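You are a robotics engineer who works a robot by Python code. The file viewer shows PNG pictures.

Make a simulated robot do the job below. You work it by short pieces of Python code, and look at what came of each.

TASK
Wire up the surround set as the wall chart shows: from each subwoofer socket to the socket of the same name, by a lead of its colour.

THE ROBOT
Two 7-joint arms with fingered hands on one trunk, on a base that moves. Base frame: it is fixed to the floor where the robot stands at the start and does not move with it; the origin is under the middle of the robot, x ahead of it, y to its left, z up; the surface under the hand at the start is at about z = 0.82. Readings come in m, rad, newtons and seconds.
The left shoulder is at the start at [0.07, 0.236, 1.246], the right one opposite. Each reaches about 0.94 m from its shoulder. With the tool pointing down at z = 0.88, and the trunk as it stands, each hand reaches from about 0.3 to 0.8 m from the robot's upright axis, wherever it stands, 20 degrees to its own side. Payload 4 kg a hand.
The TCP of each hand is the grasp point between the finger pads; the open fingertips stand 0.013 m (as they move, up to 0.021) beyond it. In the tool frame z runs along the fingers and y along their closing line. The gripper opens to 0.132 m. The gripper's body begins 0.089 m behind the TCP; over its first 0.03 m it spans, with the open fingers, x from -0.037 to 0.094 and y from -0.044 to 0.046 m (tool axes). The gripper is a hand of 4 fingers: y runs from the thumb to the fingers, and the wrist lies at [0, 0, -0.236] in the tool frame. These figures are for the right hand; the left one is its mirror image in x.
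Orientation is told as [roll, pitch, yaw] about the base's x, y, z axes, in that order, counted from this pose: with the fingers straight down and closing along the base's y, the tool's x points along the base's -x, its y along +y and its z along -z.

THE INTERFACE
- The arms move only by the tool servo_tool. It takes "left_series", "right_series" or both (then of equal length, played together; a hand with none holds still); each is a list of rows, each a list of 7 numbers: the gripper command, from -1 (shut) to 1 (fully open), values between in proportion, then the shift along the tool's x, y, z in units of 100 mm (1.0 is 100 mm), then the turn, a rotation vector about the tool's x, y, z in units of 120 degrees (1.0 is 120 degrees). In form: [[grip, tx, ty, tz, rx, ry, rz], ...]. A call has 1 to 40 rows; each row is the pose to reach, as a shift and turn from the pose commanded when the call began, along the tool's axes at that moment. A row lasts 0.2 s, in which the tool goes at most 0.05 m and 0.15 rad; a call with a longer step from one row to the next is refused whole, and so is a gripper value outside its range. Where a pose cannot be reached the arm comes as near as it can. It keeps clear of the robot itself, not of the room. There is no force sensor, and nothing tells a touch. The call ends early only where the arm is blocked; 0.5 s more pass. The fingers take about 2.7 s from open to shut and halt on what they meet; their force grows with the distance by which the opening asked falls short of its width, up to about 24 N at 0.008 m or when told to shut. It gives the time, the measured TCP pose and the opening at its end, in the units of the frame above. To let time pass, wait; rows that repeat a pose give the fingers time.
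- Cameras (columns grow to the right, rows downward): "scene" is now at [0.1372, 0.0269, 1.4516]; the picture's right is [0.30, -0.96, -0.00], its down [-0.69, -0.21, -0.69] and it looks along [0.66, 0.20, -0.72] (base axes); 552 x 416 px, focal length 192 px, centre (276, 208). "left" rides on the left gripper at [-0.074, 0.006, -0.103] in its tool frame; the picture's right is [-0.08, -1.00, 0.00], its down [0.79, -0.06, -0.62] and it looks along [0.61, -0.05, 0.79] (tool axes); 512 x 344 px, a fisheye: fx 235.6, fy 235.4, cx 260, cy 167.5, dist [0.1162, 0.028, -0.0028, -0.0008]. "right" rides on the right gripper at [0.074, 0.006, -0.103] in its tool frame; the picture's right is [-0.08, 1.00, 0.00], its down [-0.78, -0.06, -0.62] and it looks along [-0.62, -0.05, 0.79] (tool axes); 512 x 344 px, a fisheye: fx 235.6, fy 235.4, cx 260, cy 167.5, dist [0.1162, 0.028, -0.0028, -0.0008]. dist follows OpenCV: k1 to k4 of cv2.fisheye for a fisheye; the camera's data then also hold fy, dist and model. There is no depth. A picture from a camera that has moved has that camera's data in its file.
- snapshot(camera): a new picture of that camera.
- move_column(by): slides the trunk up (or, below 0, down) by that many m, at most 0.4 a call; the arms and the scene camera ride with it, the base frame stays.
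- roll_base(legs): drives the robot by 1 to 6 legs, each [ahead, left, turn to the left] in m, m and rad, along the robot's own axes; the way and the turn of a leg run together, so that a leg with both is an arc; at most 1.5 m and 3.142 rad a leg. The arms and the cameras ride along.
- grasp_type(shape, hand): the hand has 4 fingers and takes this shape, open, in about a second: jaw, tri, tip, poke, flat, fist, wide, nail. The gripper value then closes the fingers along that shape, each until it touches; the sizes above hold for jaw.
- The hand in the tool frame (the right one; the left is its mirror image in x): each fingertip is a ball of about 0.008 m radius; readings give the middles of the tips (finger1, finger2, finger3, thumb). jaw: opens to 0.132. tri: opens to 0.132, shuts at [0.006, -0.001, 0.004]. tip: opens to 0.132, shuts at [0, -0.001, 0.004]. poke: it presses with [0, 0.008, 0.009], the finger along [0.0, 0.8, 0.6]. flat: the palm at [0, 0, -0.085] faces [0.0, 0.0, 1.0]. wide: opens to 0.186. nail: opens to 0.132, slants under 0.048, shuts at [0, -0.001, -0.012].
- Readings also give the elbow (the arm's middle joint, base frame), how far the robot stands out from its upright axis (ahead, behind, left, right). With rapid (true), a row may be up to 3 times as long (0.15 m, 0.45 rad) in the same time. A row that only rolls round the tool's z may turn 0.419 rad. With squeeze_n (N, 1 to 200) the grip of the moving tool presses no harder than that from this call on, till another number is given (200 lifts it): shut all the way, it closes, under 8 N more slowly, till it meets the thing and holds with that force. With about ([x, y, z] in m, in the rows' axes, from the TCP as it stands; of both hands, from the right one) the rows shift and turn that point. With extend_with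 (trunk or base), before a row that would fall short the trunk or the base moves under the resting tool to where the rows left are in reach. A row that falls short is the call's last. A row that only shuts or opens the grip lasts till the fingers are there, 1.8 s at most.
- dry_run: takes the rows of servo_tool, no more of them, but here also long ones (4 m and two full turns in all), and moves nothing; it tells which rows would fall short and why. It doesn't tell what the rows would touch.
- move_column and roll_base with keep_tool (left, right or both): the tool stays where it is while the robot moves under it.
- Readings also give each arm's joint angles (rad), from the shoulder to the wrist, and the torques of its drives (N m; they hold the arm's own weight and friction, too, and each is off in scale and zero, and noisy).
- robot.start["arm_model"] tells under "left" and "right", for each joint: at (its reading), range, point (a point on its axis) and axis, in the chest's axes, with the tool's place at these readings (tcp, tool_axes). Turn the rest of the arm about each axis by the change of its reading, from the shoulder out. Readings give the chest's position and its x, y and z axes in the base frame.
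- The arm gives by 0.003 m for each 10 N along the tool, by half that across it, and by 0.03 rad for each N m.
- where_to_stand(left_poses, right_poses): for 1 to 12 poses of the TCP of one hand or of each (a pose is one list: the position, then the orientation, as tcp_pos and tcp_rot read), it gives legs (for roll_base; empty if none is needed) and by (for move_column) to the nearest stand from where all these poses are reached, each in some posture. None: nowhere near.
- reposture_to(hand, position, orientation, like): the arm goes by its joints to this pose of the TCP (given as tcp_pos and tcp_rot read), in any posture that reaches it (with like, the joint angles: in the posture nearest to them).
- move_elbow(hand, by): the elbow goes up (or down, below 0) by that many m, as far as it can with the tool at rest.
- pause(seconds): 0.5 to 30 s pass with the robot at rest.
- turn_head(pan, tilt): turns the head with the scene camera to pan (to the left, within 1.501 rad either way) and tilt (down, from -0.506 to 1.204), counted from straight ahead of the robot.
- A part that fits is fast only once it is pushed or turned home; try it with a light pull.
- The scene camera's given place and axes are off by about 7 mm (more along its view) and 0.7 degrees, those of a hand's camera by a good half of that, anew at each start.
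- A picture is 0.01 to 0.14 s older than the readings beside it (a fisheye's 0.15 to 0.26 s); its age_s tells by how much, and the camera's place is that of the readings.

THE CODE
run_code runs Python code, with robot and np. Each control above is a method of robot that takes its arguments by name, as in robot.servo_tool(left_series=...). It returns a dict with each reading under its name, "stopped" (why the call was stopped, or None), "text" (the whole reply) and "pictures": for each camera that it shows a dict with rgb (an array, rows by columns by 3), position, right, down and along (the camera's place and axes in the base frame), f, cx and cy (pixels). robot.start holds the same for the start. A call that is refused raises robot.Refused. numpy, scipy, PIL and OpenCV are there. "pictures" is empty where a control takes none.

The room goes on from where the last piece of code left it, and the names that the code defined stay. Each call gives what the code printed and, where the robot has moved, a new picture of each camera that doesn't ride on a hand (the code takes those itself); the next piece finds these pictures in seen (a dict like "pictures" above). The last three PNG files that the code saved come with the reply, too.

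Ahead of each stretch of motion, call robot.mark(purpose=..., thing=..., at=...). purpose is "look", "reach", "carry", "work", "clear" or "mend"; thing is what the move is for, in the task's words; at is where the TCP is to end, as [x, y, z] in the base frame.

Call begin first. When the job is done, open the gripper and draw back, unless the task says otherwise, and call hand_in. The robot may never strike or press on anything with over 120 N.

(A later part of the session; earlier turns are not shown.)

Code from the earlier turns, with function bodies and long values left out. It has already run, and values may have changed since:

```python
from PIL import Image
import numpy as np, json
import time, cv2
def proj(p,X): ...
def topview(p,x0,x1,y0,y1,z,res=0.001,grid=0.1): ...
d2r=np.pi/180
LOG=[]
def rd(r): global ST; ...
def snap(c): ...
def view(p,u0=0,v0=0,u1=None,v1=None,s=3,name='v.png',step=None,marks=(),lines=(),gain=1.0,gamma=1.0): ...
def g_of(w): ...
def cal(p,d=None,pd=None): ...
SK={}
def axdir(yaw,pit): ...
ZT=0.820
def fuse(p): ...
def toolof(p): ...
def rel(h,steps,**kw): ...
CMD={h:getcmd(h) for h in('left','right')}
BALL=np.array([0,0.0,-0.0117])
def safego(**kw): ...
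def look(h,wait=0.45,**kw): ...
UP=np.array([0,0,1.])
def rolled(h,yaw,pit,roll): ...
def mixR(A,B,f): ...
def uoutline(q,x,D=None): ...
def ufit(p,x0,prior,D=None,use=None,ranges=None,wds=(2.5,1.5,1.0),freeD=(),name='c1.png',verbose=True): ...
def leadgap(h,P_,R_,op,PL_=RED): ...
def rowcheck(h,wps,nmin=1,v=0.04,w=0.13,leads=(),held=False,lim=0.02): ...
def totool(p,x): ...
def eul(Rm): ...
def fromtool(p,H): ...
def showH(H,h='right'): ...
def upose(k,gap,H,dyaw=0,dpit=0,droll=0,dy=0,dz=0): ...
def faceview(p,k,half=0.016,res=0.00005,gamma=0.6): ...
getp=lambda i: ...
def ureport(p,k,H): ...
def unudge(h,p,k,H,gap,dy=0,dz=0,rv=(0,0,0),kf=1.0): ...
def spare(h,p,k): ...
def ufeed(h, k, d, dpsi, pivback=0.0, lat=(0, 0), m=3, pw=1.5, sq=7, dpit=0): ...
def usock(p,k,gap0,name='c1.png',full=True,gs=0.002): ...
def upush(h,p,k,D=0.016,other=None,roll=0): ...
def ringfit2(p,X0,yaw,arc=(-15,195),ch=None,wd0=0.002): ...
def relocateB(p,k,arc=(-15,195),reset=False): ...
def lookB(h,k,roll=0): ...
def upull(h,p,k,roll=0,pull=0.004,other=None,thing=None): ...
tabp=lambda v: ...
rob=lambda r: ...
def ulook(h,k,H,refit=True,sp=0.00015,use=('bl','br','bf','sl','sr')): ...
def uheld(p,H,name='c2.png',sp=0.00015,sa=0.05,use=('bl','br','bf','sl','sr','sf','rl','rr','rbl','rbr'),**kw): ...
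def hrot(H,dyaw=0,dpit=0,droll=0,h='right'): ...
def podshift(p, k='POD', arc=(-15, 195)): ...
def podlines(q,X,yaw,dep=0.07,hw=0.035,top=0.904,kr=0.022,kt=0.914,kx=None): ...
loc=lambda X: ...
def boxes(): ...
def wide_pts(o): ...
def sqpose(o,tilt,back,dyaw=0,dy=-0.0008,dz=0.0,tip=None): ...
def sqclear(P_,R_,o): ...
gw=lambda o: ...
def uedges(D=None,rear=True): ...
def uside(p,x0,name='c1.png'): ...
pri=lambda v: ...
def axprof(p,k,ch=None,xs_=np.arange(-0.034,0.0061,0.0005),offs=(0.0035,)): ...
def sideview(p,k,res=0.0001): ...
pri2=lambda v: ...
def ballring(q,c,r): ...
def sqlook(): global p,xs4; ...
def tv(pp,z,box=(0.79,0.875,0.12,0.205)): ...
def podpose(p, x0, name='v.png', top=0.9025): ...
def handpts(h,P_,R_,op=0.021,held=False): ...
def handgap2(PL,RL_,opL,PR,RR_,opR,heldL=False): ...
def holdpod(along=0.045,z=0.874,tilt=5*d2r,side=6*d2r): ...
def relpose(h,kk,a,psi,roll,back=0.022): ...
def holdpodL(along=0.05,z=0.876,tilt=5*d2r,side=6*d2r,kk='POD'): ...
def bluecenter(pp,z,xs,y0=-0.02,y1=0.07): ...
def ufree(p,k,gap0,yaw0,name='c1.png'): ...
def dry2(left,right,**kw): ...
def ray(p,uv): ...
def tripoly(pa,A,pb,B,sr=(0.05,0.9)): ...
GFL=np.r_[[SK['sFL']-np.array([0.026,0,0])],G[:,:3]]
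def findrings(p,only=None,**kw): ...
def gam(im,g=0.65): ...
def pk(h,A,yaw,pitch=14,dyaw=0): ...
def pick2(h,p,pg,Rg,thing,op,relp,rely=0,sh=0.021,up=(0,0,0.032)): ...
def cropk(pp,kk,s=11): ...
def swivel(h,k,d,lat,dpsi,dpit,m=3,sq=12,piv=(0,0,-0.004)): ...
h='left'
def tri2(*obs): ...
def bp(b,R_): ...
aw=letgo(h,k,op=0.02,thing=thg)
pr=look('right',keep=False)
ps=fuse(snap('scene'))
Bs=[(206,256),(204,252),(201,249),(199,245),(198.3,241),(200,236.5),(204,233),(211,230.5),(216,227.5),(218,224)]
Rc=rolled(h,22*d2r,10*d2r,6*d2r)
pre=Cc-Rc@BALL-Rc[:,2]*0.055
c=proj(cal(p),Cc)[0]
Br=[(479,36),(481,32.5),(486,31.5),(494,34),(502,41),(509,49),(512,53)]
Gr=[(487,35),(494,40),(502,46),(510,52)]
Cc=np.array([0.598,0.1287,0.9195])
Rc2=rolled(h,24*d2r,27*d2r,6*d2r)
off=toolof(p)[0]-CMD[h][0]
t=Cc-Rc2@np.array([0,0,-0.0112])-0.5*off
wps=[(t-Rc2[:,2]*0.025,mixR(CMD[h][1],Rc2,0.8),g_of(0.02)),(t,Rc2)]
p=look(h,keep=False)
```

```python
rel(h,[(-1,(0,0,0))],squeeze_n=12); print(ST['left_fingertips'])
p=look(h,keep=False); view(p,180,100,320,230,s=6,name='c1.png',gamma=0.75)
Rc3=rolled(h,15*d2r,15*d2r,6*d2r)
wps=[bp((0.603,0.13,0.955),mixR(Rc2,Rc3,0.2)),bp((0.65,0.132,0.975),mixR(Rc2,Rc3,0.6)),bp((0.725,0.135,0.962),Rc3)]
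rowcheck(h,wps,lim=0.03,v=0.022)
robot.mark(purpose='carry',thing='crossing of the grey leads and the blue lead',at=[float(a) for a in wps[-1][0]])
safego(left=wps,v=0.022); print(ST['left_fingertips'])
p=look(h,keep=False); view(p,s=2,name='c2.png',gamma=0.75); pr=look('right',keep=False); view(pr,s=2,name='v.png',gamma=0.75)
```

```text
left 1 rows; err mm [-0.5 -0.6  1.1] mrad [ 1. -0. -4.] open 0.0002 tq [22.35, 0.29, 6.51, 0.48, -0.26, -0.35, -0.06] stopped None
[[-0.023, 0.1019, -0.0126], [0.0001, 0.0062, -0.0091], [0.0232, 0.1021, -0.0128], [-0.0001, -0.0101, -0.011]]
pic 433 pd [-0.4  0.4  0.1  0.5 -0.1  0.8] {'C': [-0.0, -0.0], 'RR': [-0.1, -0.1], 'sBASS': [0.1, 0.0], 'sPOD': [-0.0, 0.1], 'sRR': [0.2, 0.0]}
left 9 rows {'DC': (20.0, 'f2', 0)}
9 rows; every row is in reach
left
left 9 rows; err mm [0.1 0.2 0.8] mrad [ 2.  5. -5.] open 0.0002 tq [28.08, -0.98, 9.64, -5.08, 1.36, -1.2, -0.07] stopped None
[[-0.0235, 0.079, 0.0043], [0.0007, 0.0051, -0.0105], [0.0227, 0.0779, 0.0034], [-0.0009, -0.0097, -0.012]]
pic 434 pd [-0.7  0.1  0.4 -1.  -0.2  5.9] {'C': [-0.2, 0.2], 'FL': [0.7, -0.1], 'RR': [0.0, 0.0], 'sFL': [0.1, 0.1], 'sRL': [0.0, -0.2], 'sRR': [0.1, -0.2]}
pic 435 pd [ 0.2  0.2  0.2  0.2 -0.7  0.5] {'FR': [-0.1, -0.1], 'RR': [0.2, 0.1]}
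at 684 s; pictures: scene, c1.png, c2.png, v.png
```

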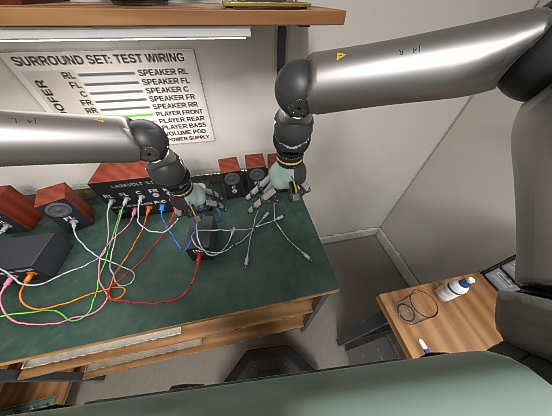

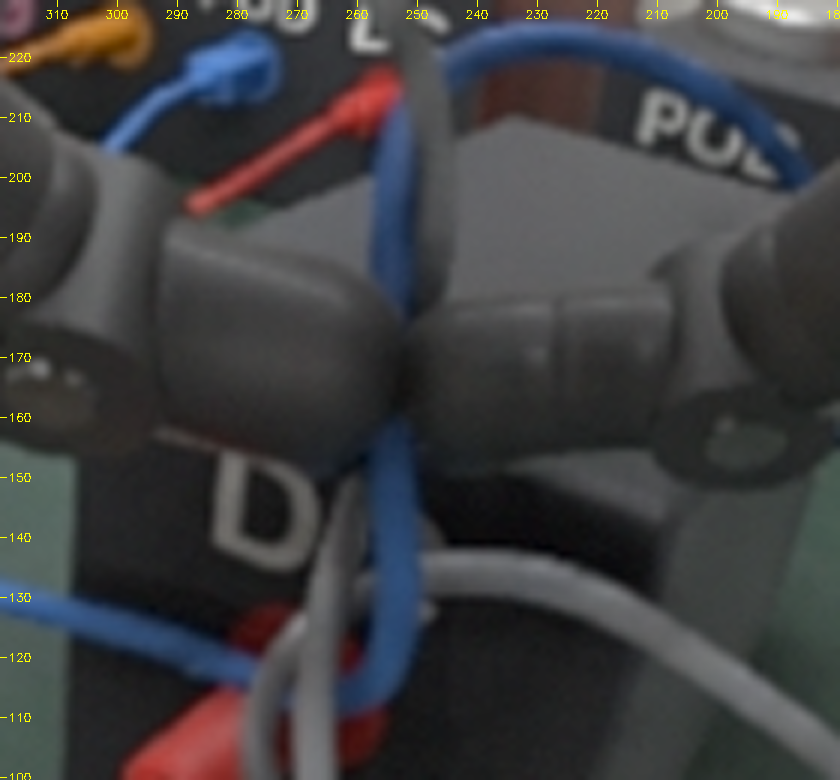

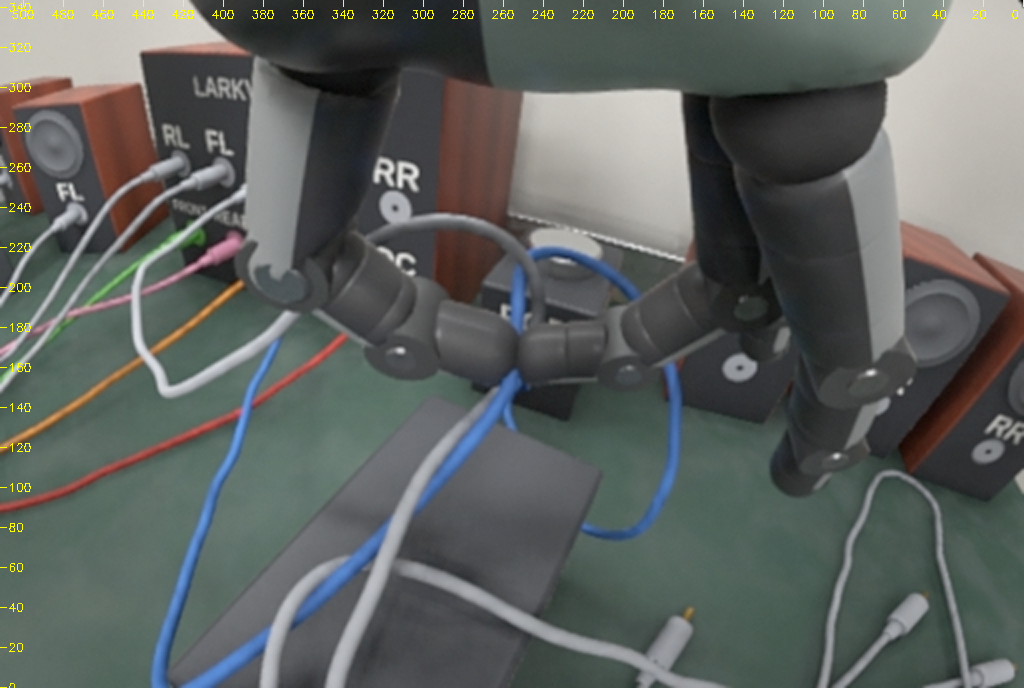

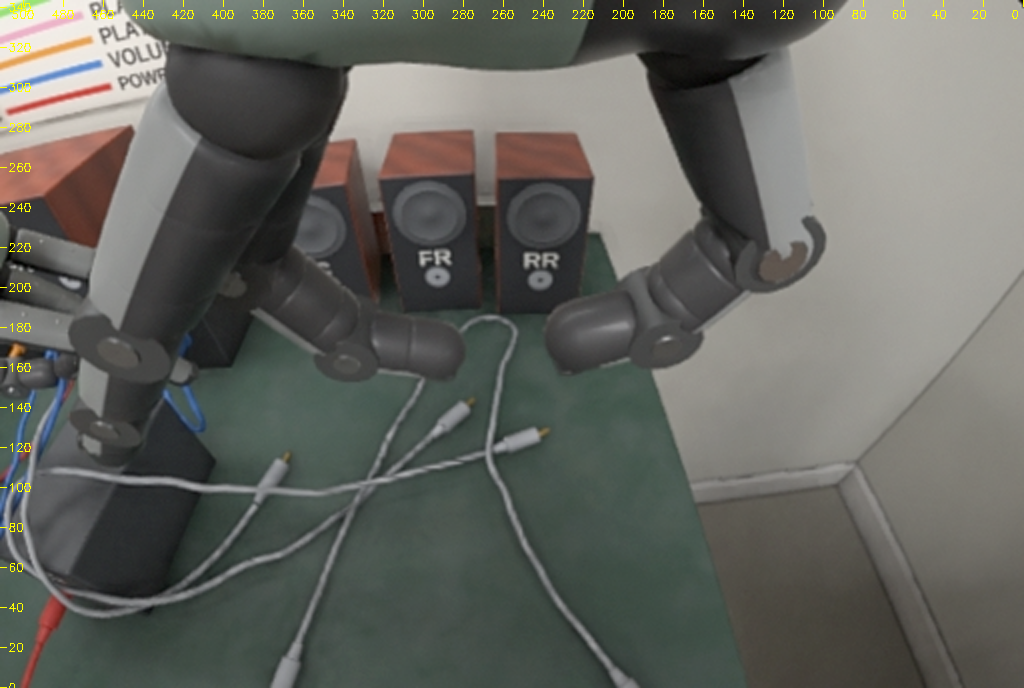

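```python
ps=fuse(snap('scene'))
def boxlines(q,kk):
    c,yw,hx,hy,top=boxes()[kk]; a=axdir(yw,0); b=np.cross(UP,a); C=[np.array([c[0],c[1],0])+a*hx*i+b*hy*j for i,j in((-1,-1),(-1,1),(1,1),(1,-1),(-1,-1))]
    return [proj(q,np.array([x_+UP*top for x_ in C]))]
view(ps,140,190,290,285,s=7,name='v.png',gamma=0.75,lines=boxlines(cal(ps),'DC'),marks=[proj(cal(ps),SK['DC'])[0]])
view(p,180,0,460,170,s=4,name='c2.png',gamma=0.75,lines=boxlines(cal(p),'DC'))
view(pr,390,0,512,150,s=7,name='c1.png',gamma=0.7,step=10,lines=boxlines(cal(pr),'DC'))
print([ (l['time'],l['left_joint torques']) for l in LOG[-4:]])
```

```text
[(678.4, [20.86, -1.58, 7.3, -1.48, 0.27, -0.21, -0.09]), (679.9, [22.81, 0.26, 6.41, 0.6, -0.42, -0.41, -0.11]), (681.4, [22.35, 0.29, 6.51, 0.48, -0.26, -0.35, -0.06]), (684.0, [28.08, -0.98, 9.64, -5.08, 1.36, -1.2, -0.07])]
at 684 s; pictures: v.png, c2.png, c1.png
```

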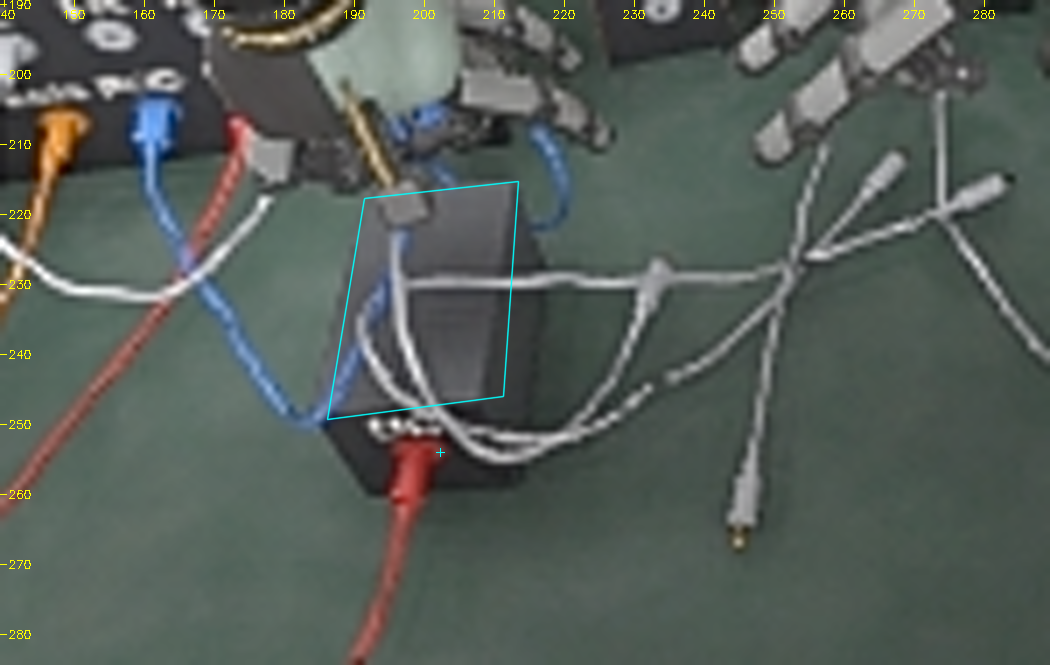

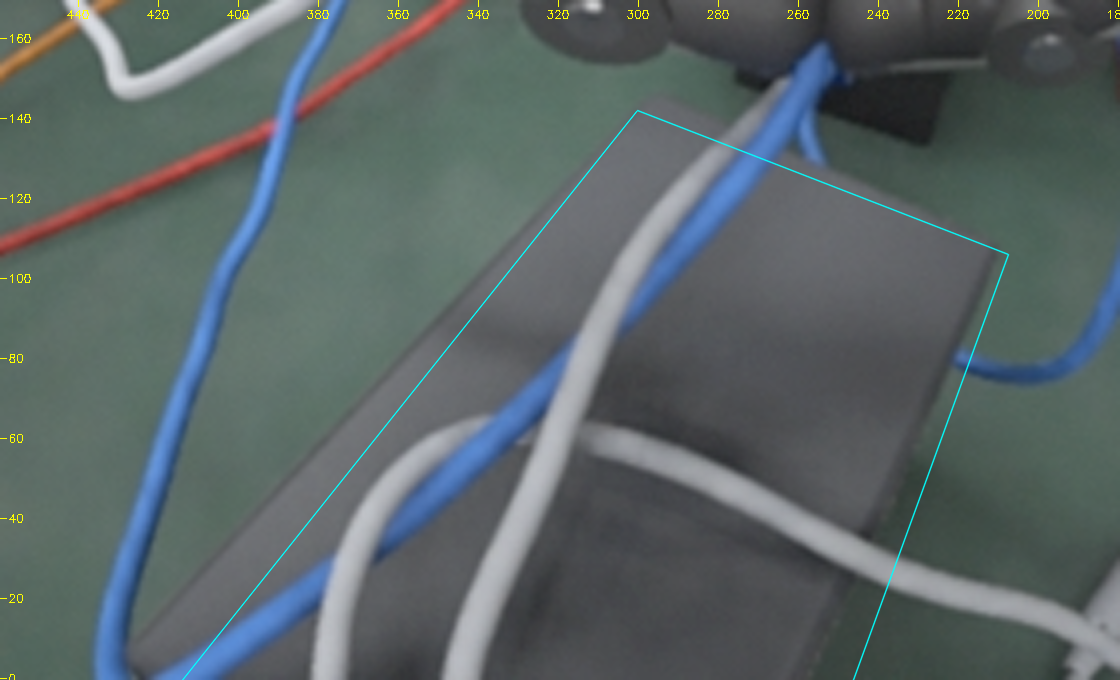

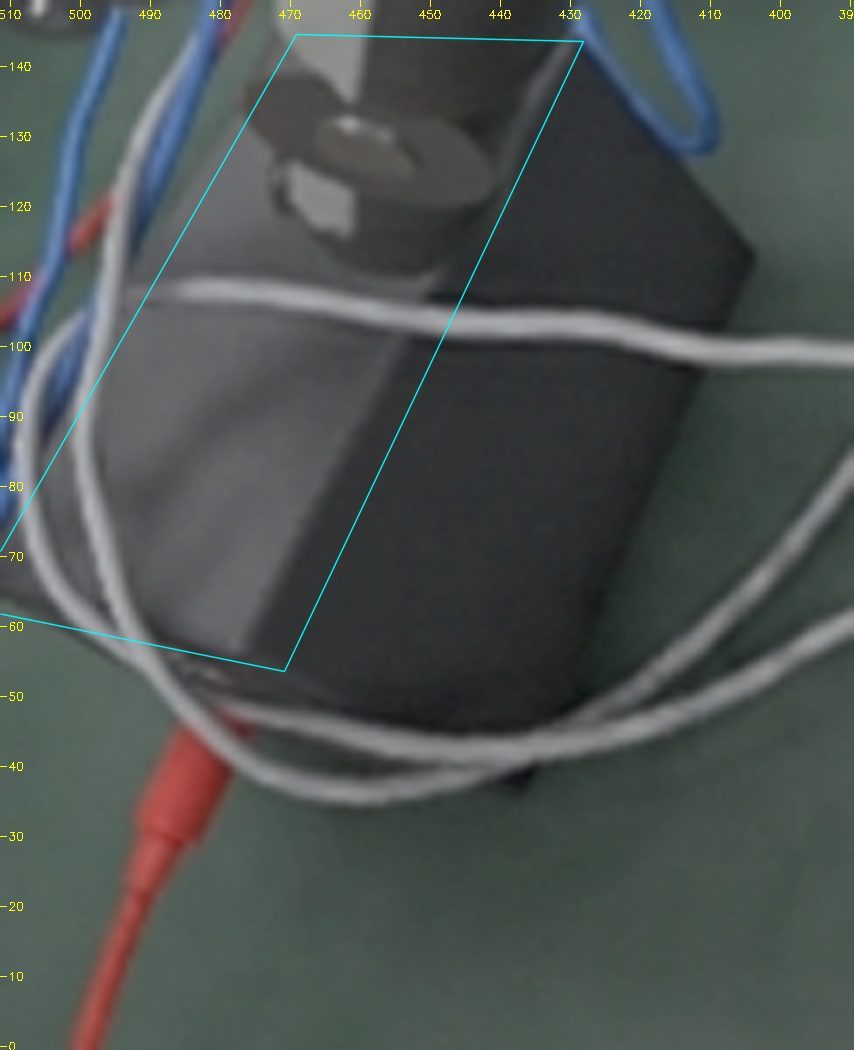

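```python
Rc4=rolled(h,10*d2r,20*d2r,6*d2r)
wps=[bp((0.68,0.162,0.98),mixR(Rc3,Rc4,0.5)),bp((0.64,0.19,1.012),Rc4),bp((0.635,0.195,1.045),Rc4)]
robot.mark(purpose='mend',thing='crossing of the grey leads and the blue lead',at=[float(a) for a in wps[-1][0]])
safego(left=wps,v=0.02); print(ST['left_fingertips'])
p=look(h,keep=False); view(p,s=2,name='c2.png',gamma=0.75); pr=look('right',keep=False); view(pr,s=2,name='c1.png',gamma=0.75)
ps=fuse(snap('scene')); view(ps,130,180,290,285,s=6,name='v.png',gamma=0.75)
```

```text
9 rows; every row is in reach
left
left 9 rows; err mm [0.3 1.3 0.6] mrad [ 4.  5. -3.] open 0.0002 tq [19.66, -2.7, 7.77, -3.14, -0.28, -0.16, -0.1] stopped None
[[-0.0235, 0.079, 0.0043], [0.0007, 0.0051, -0.0105], [0.0227, 0.0779, 0.0034], [0.0008, -0.0091, -0.0121]]
pic 437 pd [-0.7 -0.6  0.5 -1.9 -0.2 -0.5] {'C': [-0.3, -0.0], 'FL': [0.2, -0.3], 'RR': [-0.1, 0.0], 'sFRONT': [0.2, 0.2]}
pic 438 pd [-0.1  0.2  0.5  0.5 -1.   1.2] {'FR': [-0.1, 0.0], 'RR': [0.0, 0.1], 'sFR': [0.1, 0.0], 'sRR': [0.1, -0.1]}
at 686 s; pictures: scene, c2.png, c1.png, v.png
```

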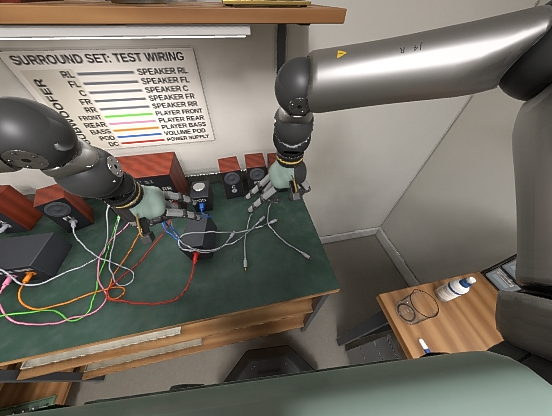

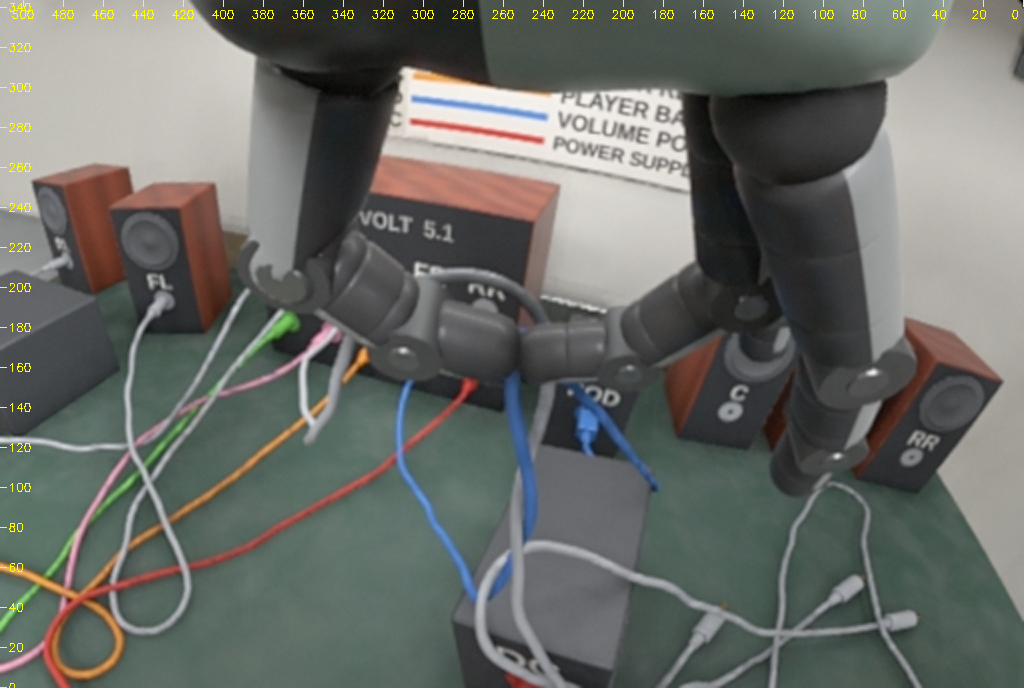

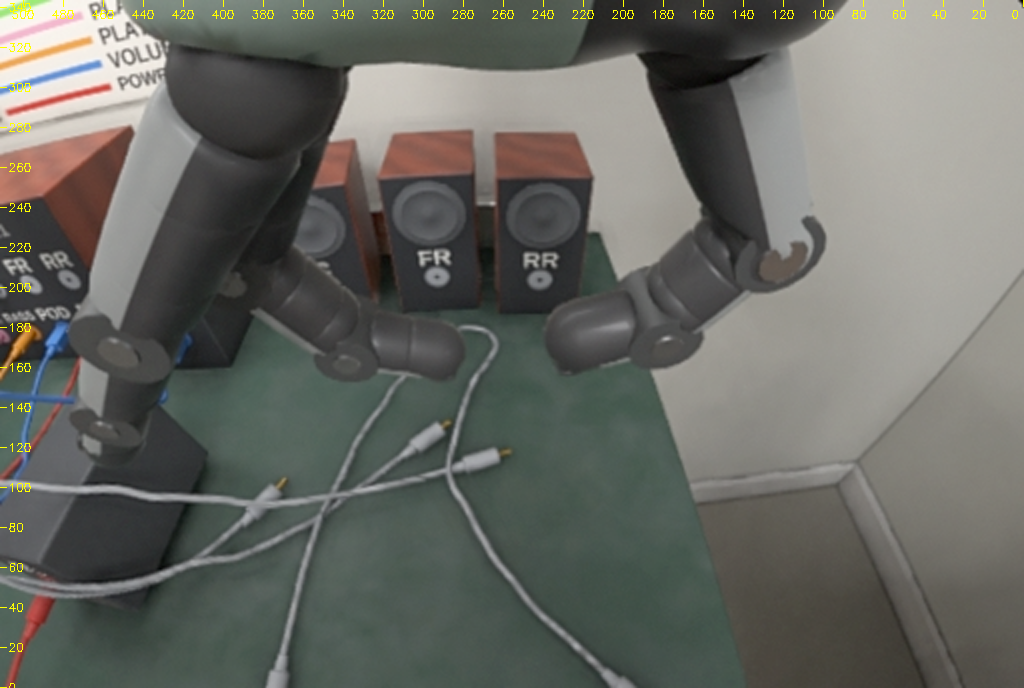

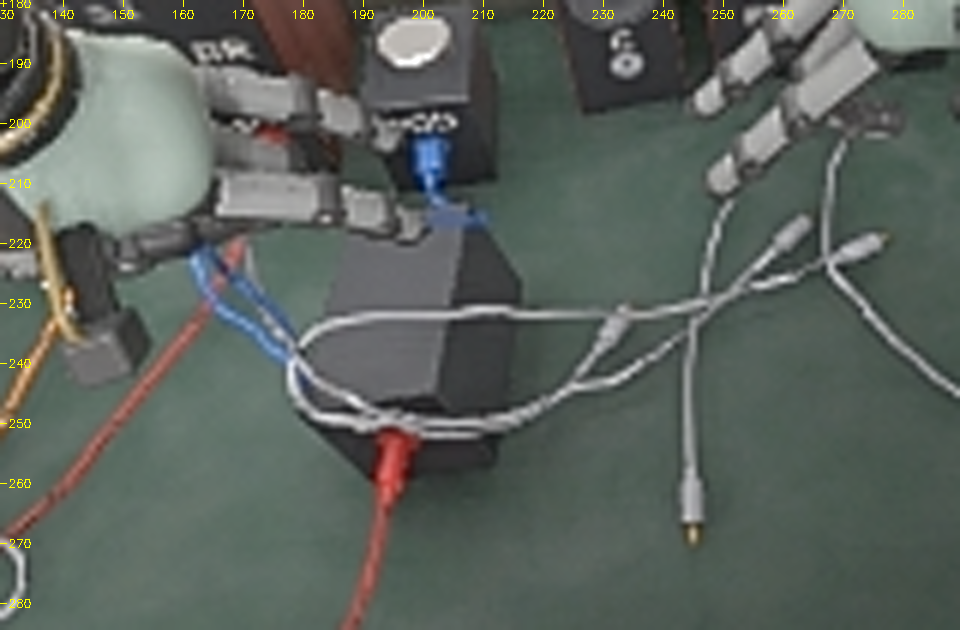

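```python
view(p,160,0,320,160,s=7,name='c2.png',gamma=0.7,lines=boxlines(cal(p),'DC')+boxlines(cal(p),'POD'))
view(pr,390,20,512,190,s=6,name='c1.png',gamma=0.65,step=10,lines=boxlines(cal(pr),'DC'))
view(ps,155,175,230,270,s=11,name='v.png',gamma=0.7,lines=boxlines(cal(ps),'DC')+boxlines(cal(ps),'POD'))
```

```text
at 686 s; pictures: c2.png, c1.png, v.png
```

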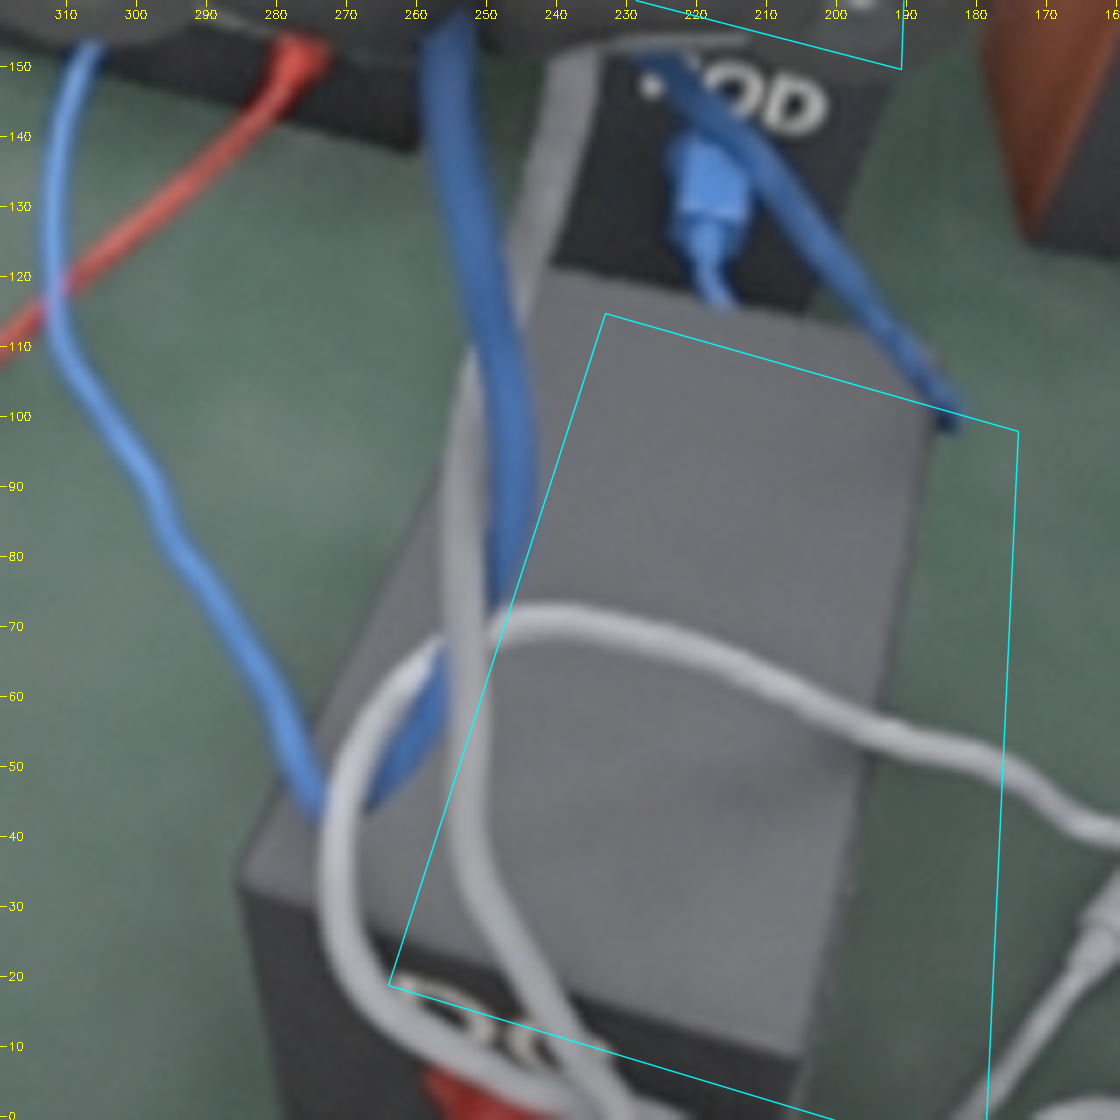

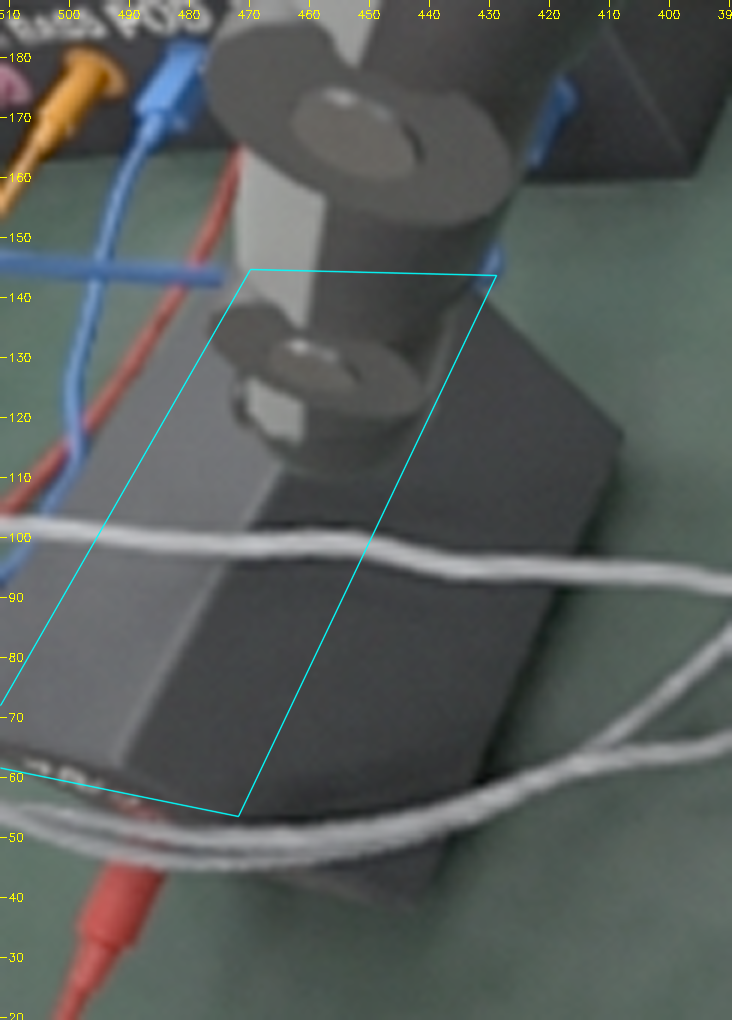

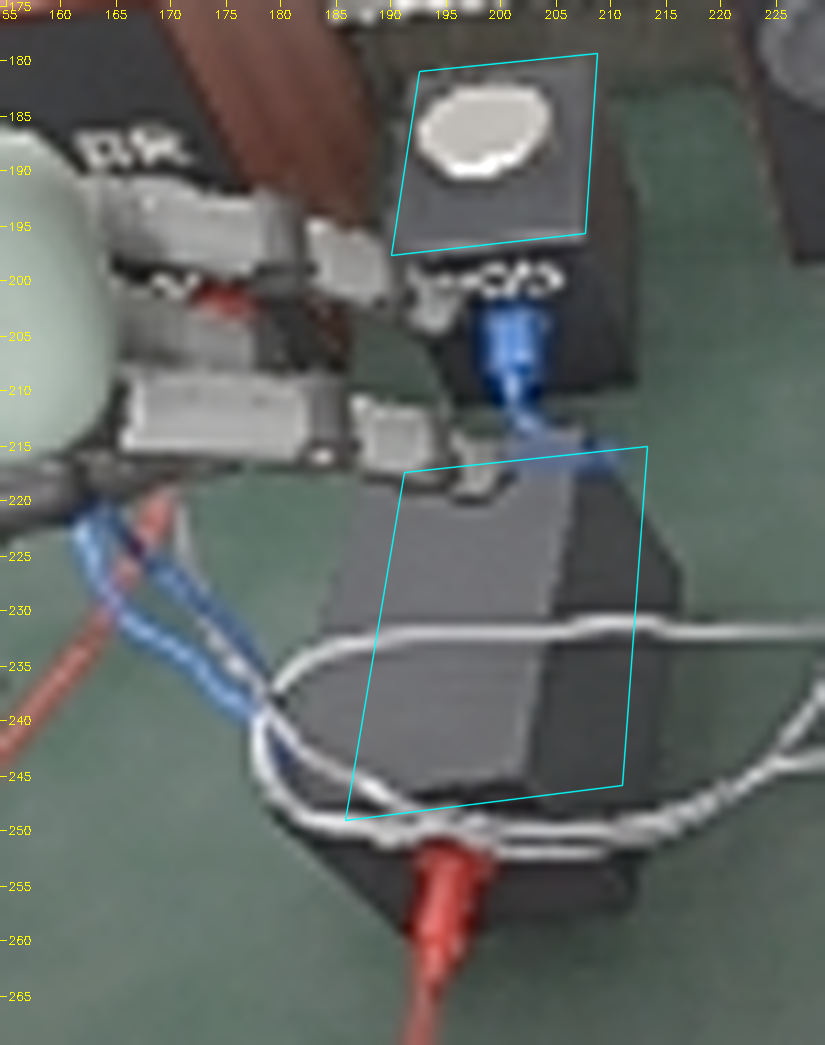

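```python
Rc5=rolled(h,5*d2r,15*d2r,8*d2r)
wps=[bp((0.67,0.16,1.04),Rc4),bp((0.725,0.105,1.045),Rc5)]
print(handgap2(wps[-1][0],Rc5,0.02,CMD['right'][0],CMD['right'][1],0.02))
robot.mark(purpose='mend',thing='crossing of the grey leads and the blue lead',at=[float(a) for a in wps[-1][0]])
safego(left=wps,v=0.014); print(ST['left_fingertips'])
p=look(h,keep=False); view(p,s=2,name='c2.png',gamma=0.75,lines=boxlines(cal(p),'DC')); pr=look('right',keep=False); view(pr,s=2,name='c1.png',gamma=0.75)
ps=fuse(snap('scene')); view(ps,130,180,290,285,s=6,name='v.png',gamma=0.75,lines=boxlines(cal(ps),'DC'))
```

```text
(0.041, 'f1', 'f3')
11 rows; every row is in reach
left
left 11 rows; err mm [-0.6 -0.3 -0.2] mrad [-2. -0. -3.] open 0.0002 tq [25.96, -1.08, 9.0, -4.02, 0.66, -0.16, -0.09] stopped None
[[-0.0235, 0.079, 0.0043], [0.0007, 0.0051, -0.0105], [0.0227, 0.0779, 0.0034], [0.0008, -0.0091, -0.0121]]
pic 440 pd [-0.4  0.3  0.5 -0.6 -0.3  1.4] {'C': [-0.1, 0.2], 'FR': [-0.1, 0.0], 'sBASS': [0.1, -0.1], 'sC': [0.0, 0.0], 'sDC': [0.5, -0.1], 'sFL': [0.0, 0.0], 'sFR': [0.0, -0.1], 'sFRONT': [-0.1, 0.0], 'sREAR': [0.1, -0.1], 'sRL': [-0.1, 0.1]}
pic 441 pd [ 0.2  0.4  0.4  0.1 -1.1  1.4] {'FR': [-0.1, 0.0], 'RR': [0.1, 0.2], 'sFR': [0.0, 0.0], 'sRR': [0.0, -0.1]}
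at 689 s; pictures: scene, c2.png, c1.png, v.png
```

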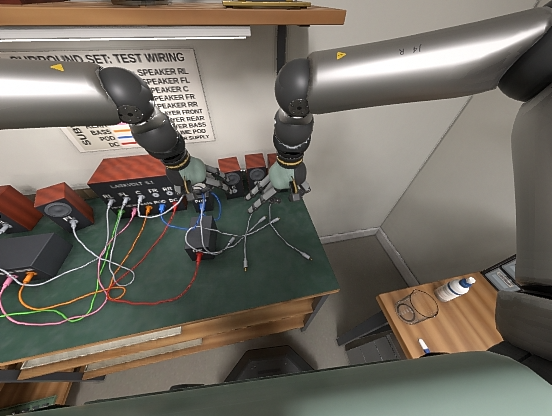

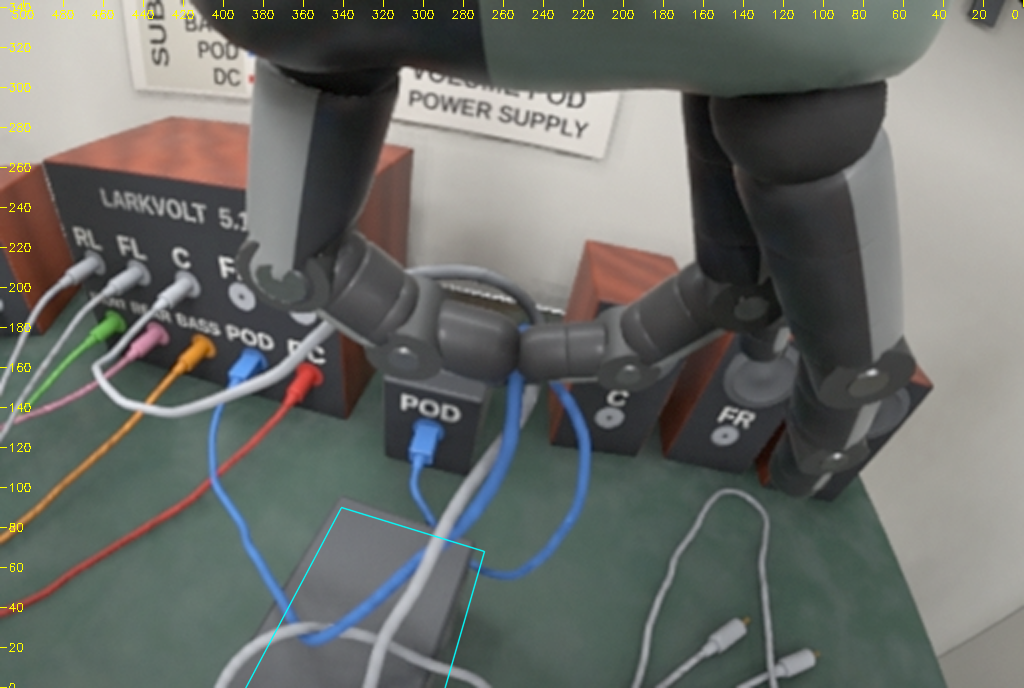

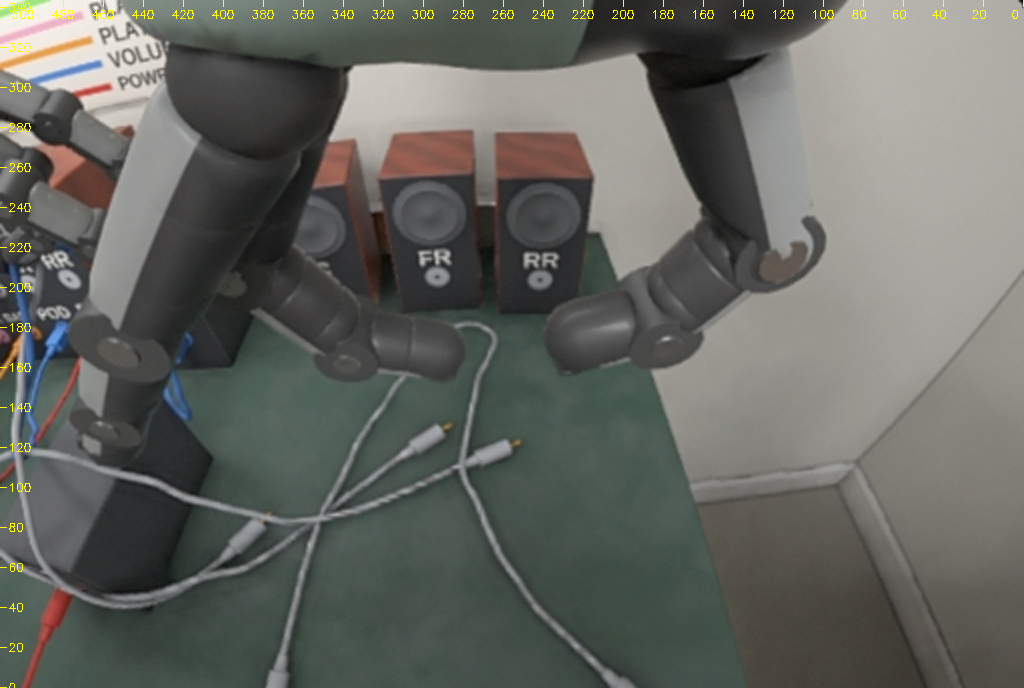

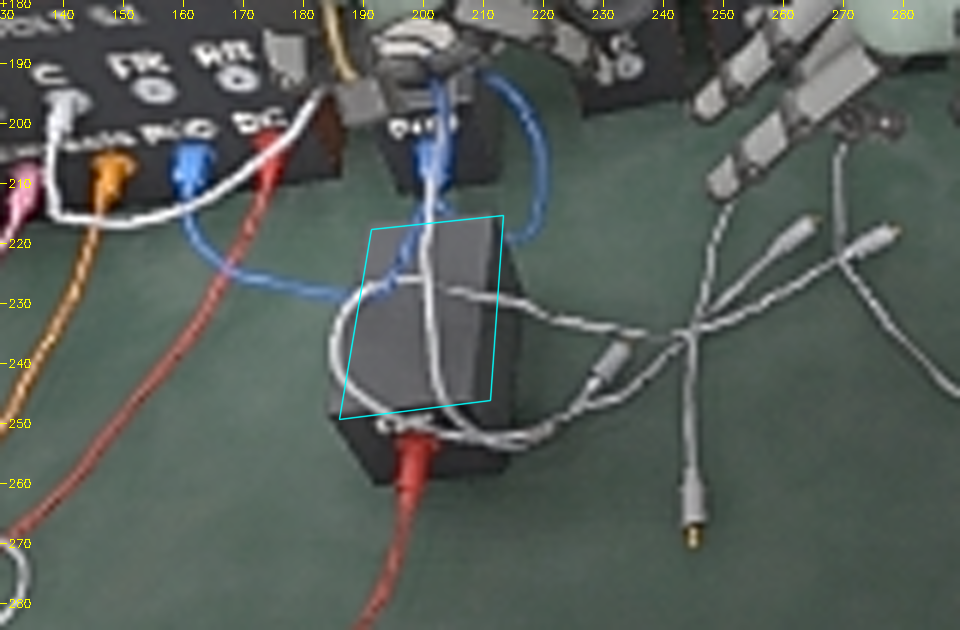

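```python
Rc6=rolled(h,5*d2r,8*d2r,10*d2r)
wps=[bp((0.73,0.115,0.99),mixR(Rc5,Rc6,0.5)),bp((0.735,0.13,0.935),Rc6)]
rowcheck(h,wps,lim=0.03,v=0.022)
robot.mark(purpose='carry',thing='crossing of the grey leads and the blue lead',at=[float(a) for a in wps[-1][0]])
safego(left=wps,v=0.022)
p=look(h,keep=False); view(p,s=2,name='c2.png',gamma=0.75)
ps=fuse(snap('scene')); view(ps,130,180,290,285,s=6,name='v.png',gamma=0.75)
```

```text
left 7 rows {'DC': (20.0, 'th', 6)}
7 rows; every row is in reach
left
left 7 rows; err mm [ 1.2  0.8 -0.2] mrad [-1. -3.  1.] open 0.0002 tq [26.72, -0.39, 8.18, -1.38, 0.64, -0.12, -0.14] stopped None
pic 443 pd [-0.1  0.5  0.5 -1.  -0.6  1.5] {'RR': [-0.1, 0.3], 'sBASS': [0.1, -0.0], 'sC': [0.0, 0.1], 'sFL': [0.0, 0.1], 'sFR': [0.1, 0.0], 'sREAR': [0.0, -0.0], 'sRL': [-0.1, -0.3]}
at 691 s; pictures: scene, c2.png, v.png
```

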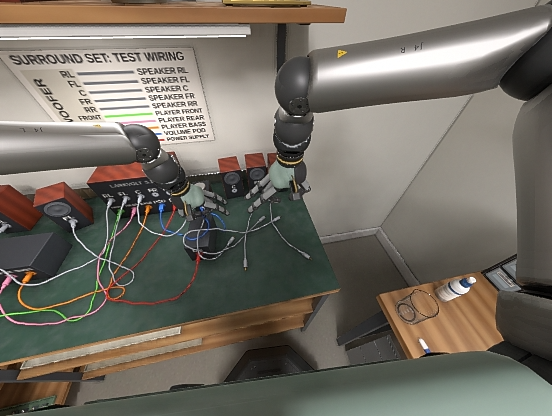

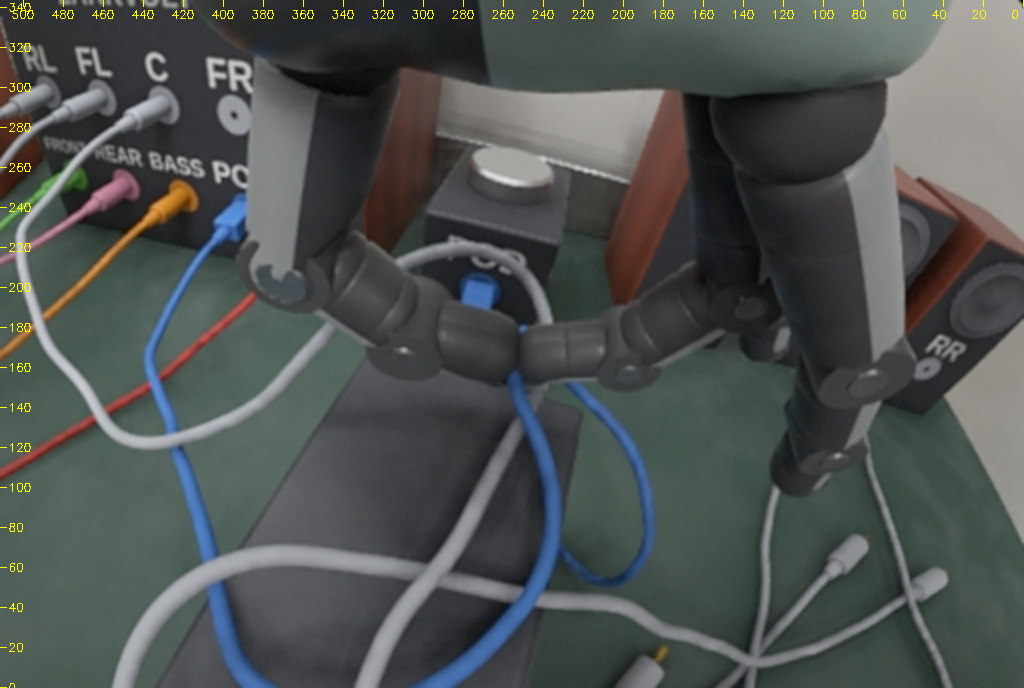

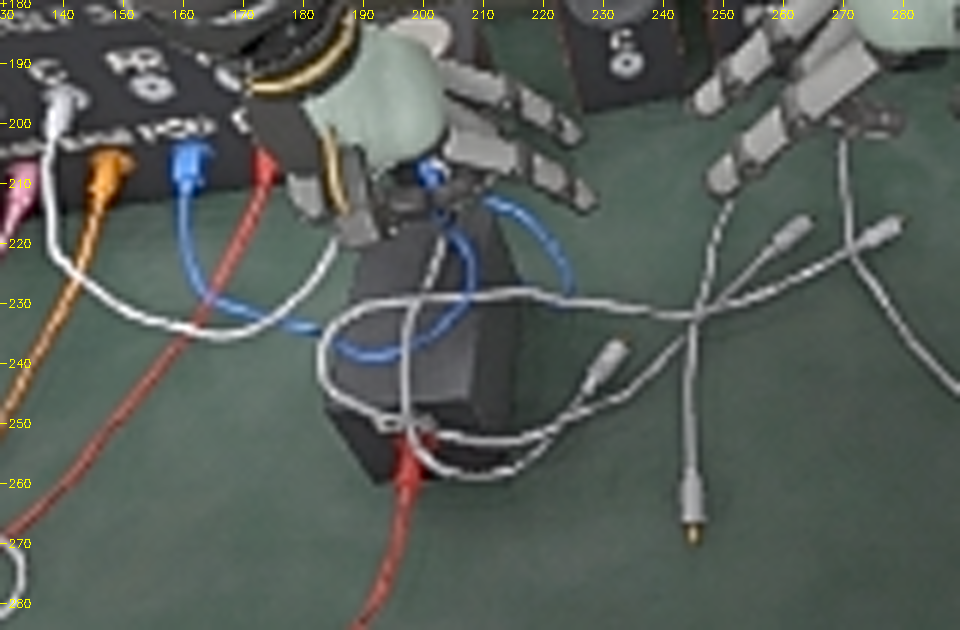

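```python
robot.mark(purpose='clear',thing='crossing of the grey leads and the blue lead',at=[0.715,0.11,1.01])
g=g_of(0.022)
rel(h,[(g,(0,0,0)),(g,(0,0,0)),(g,(-0.002,0,0.012)),(g,(-0.008,-0.005,0.04)),(g,(-0.018,-0.02,0.075))],squeeze_n=12)
print(ST['left_fingertips']); time.sleep(0.5)
p=look(h,keep=False); view(p,s=2,name='c2.png',gamma=0.75); pr=look('right',keep=False); view(pr,s=2,name='c1.png',gamma=0.75)
ps=fuse(snap('scene')); Image.fromarray(gam(topview(cal(ps),0.48,0.98,-0.3,0.42,ZT+0.003,0.0006,0.05),0.8)).save('v.png')
```

```text
left 5 rows; err mm [ 0.1 -2.   1.3] mrad [-1. -3.  1.] open 0.0232 tq [25.23, -1.08, 8.3, -3.06, 0.68, 0.09, -0.2] stopped None
[[-0.0233, 0.1011, -0.0101], [0.0, 0.0191, -0.0112], [0.0224, 0.1033, -0.0119], [-0.0002, -0.0214, -0.012]]
pic 445 pd [-0.8 -0.   1.5 -0.1 -0.7  0.5] {'FR': [-0.2, 0.1], 'RR': [-0.2, -0.0], 'sBASS': [0.0, -0.0], 'sC': [0.1, -0.1], 'sFL': [0.1, 0.0], 'sREAR': [0.2, 0.1], 'sRL': [0.1, 0.1]}
pic 446 pd [ 0.2  0.2  0.3  0.2 -0.9  0.4] {'FR': [0.0, 0.0], 'RR': [0.0, 0.1]}
at 693 s; pictures: scene, c2.png, c1.png, v.png
```

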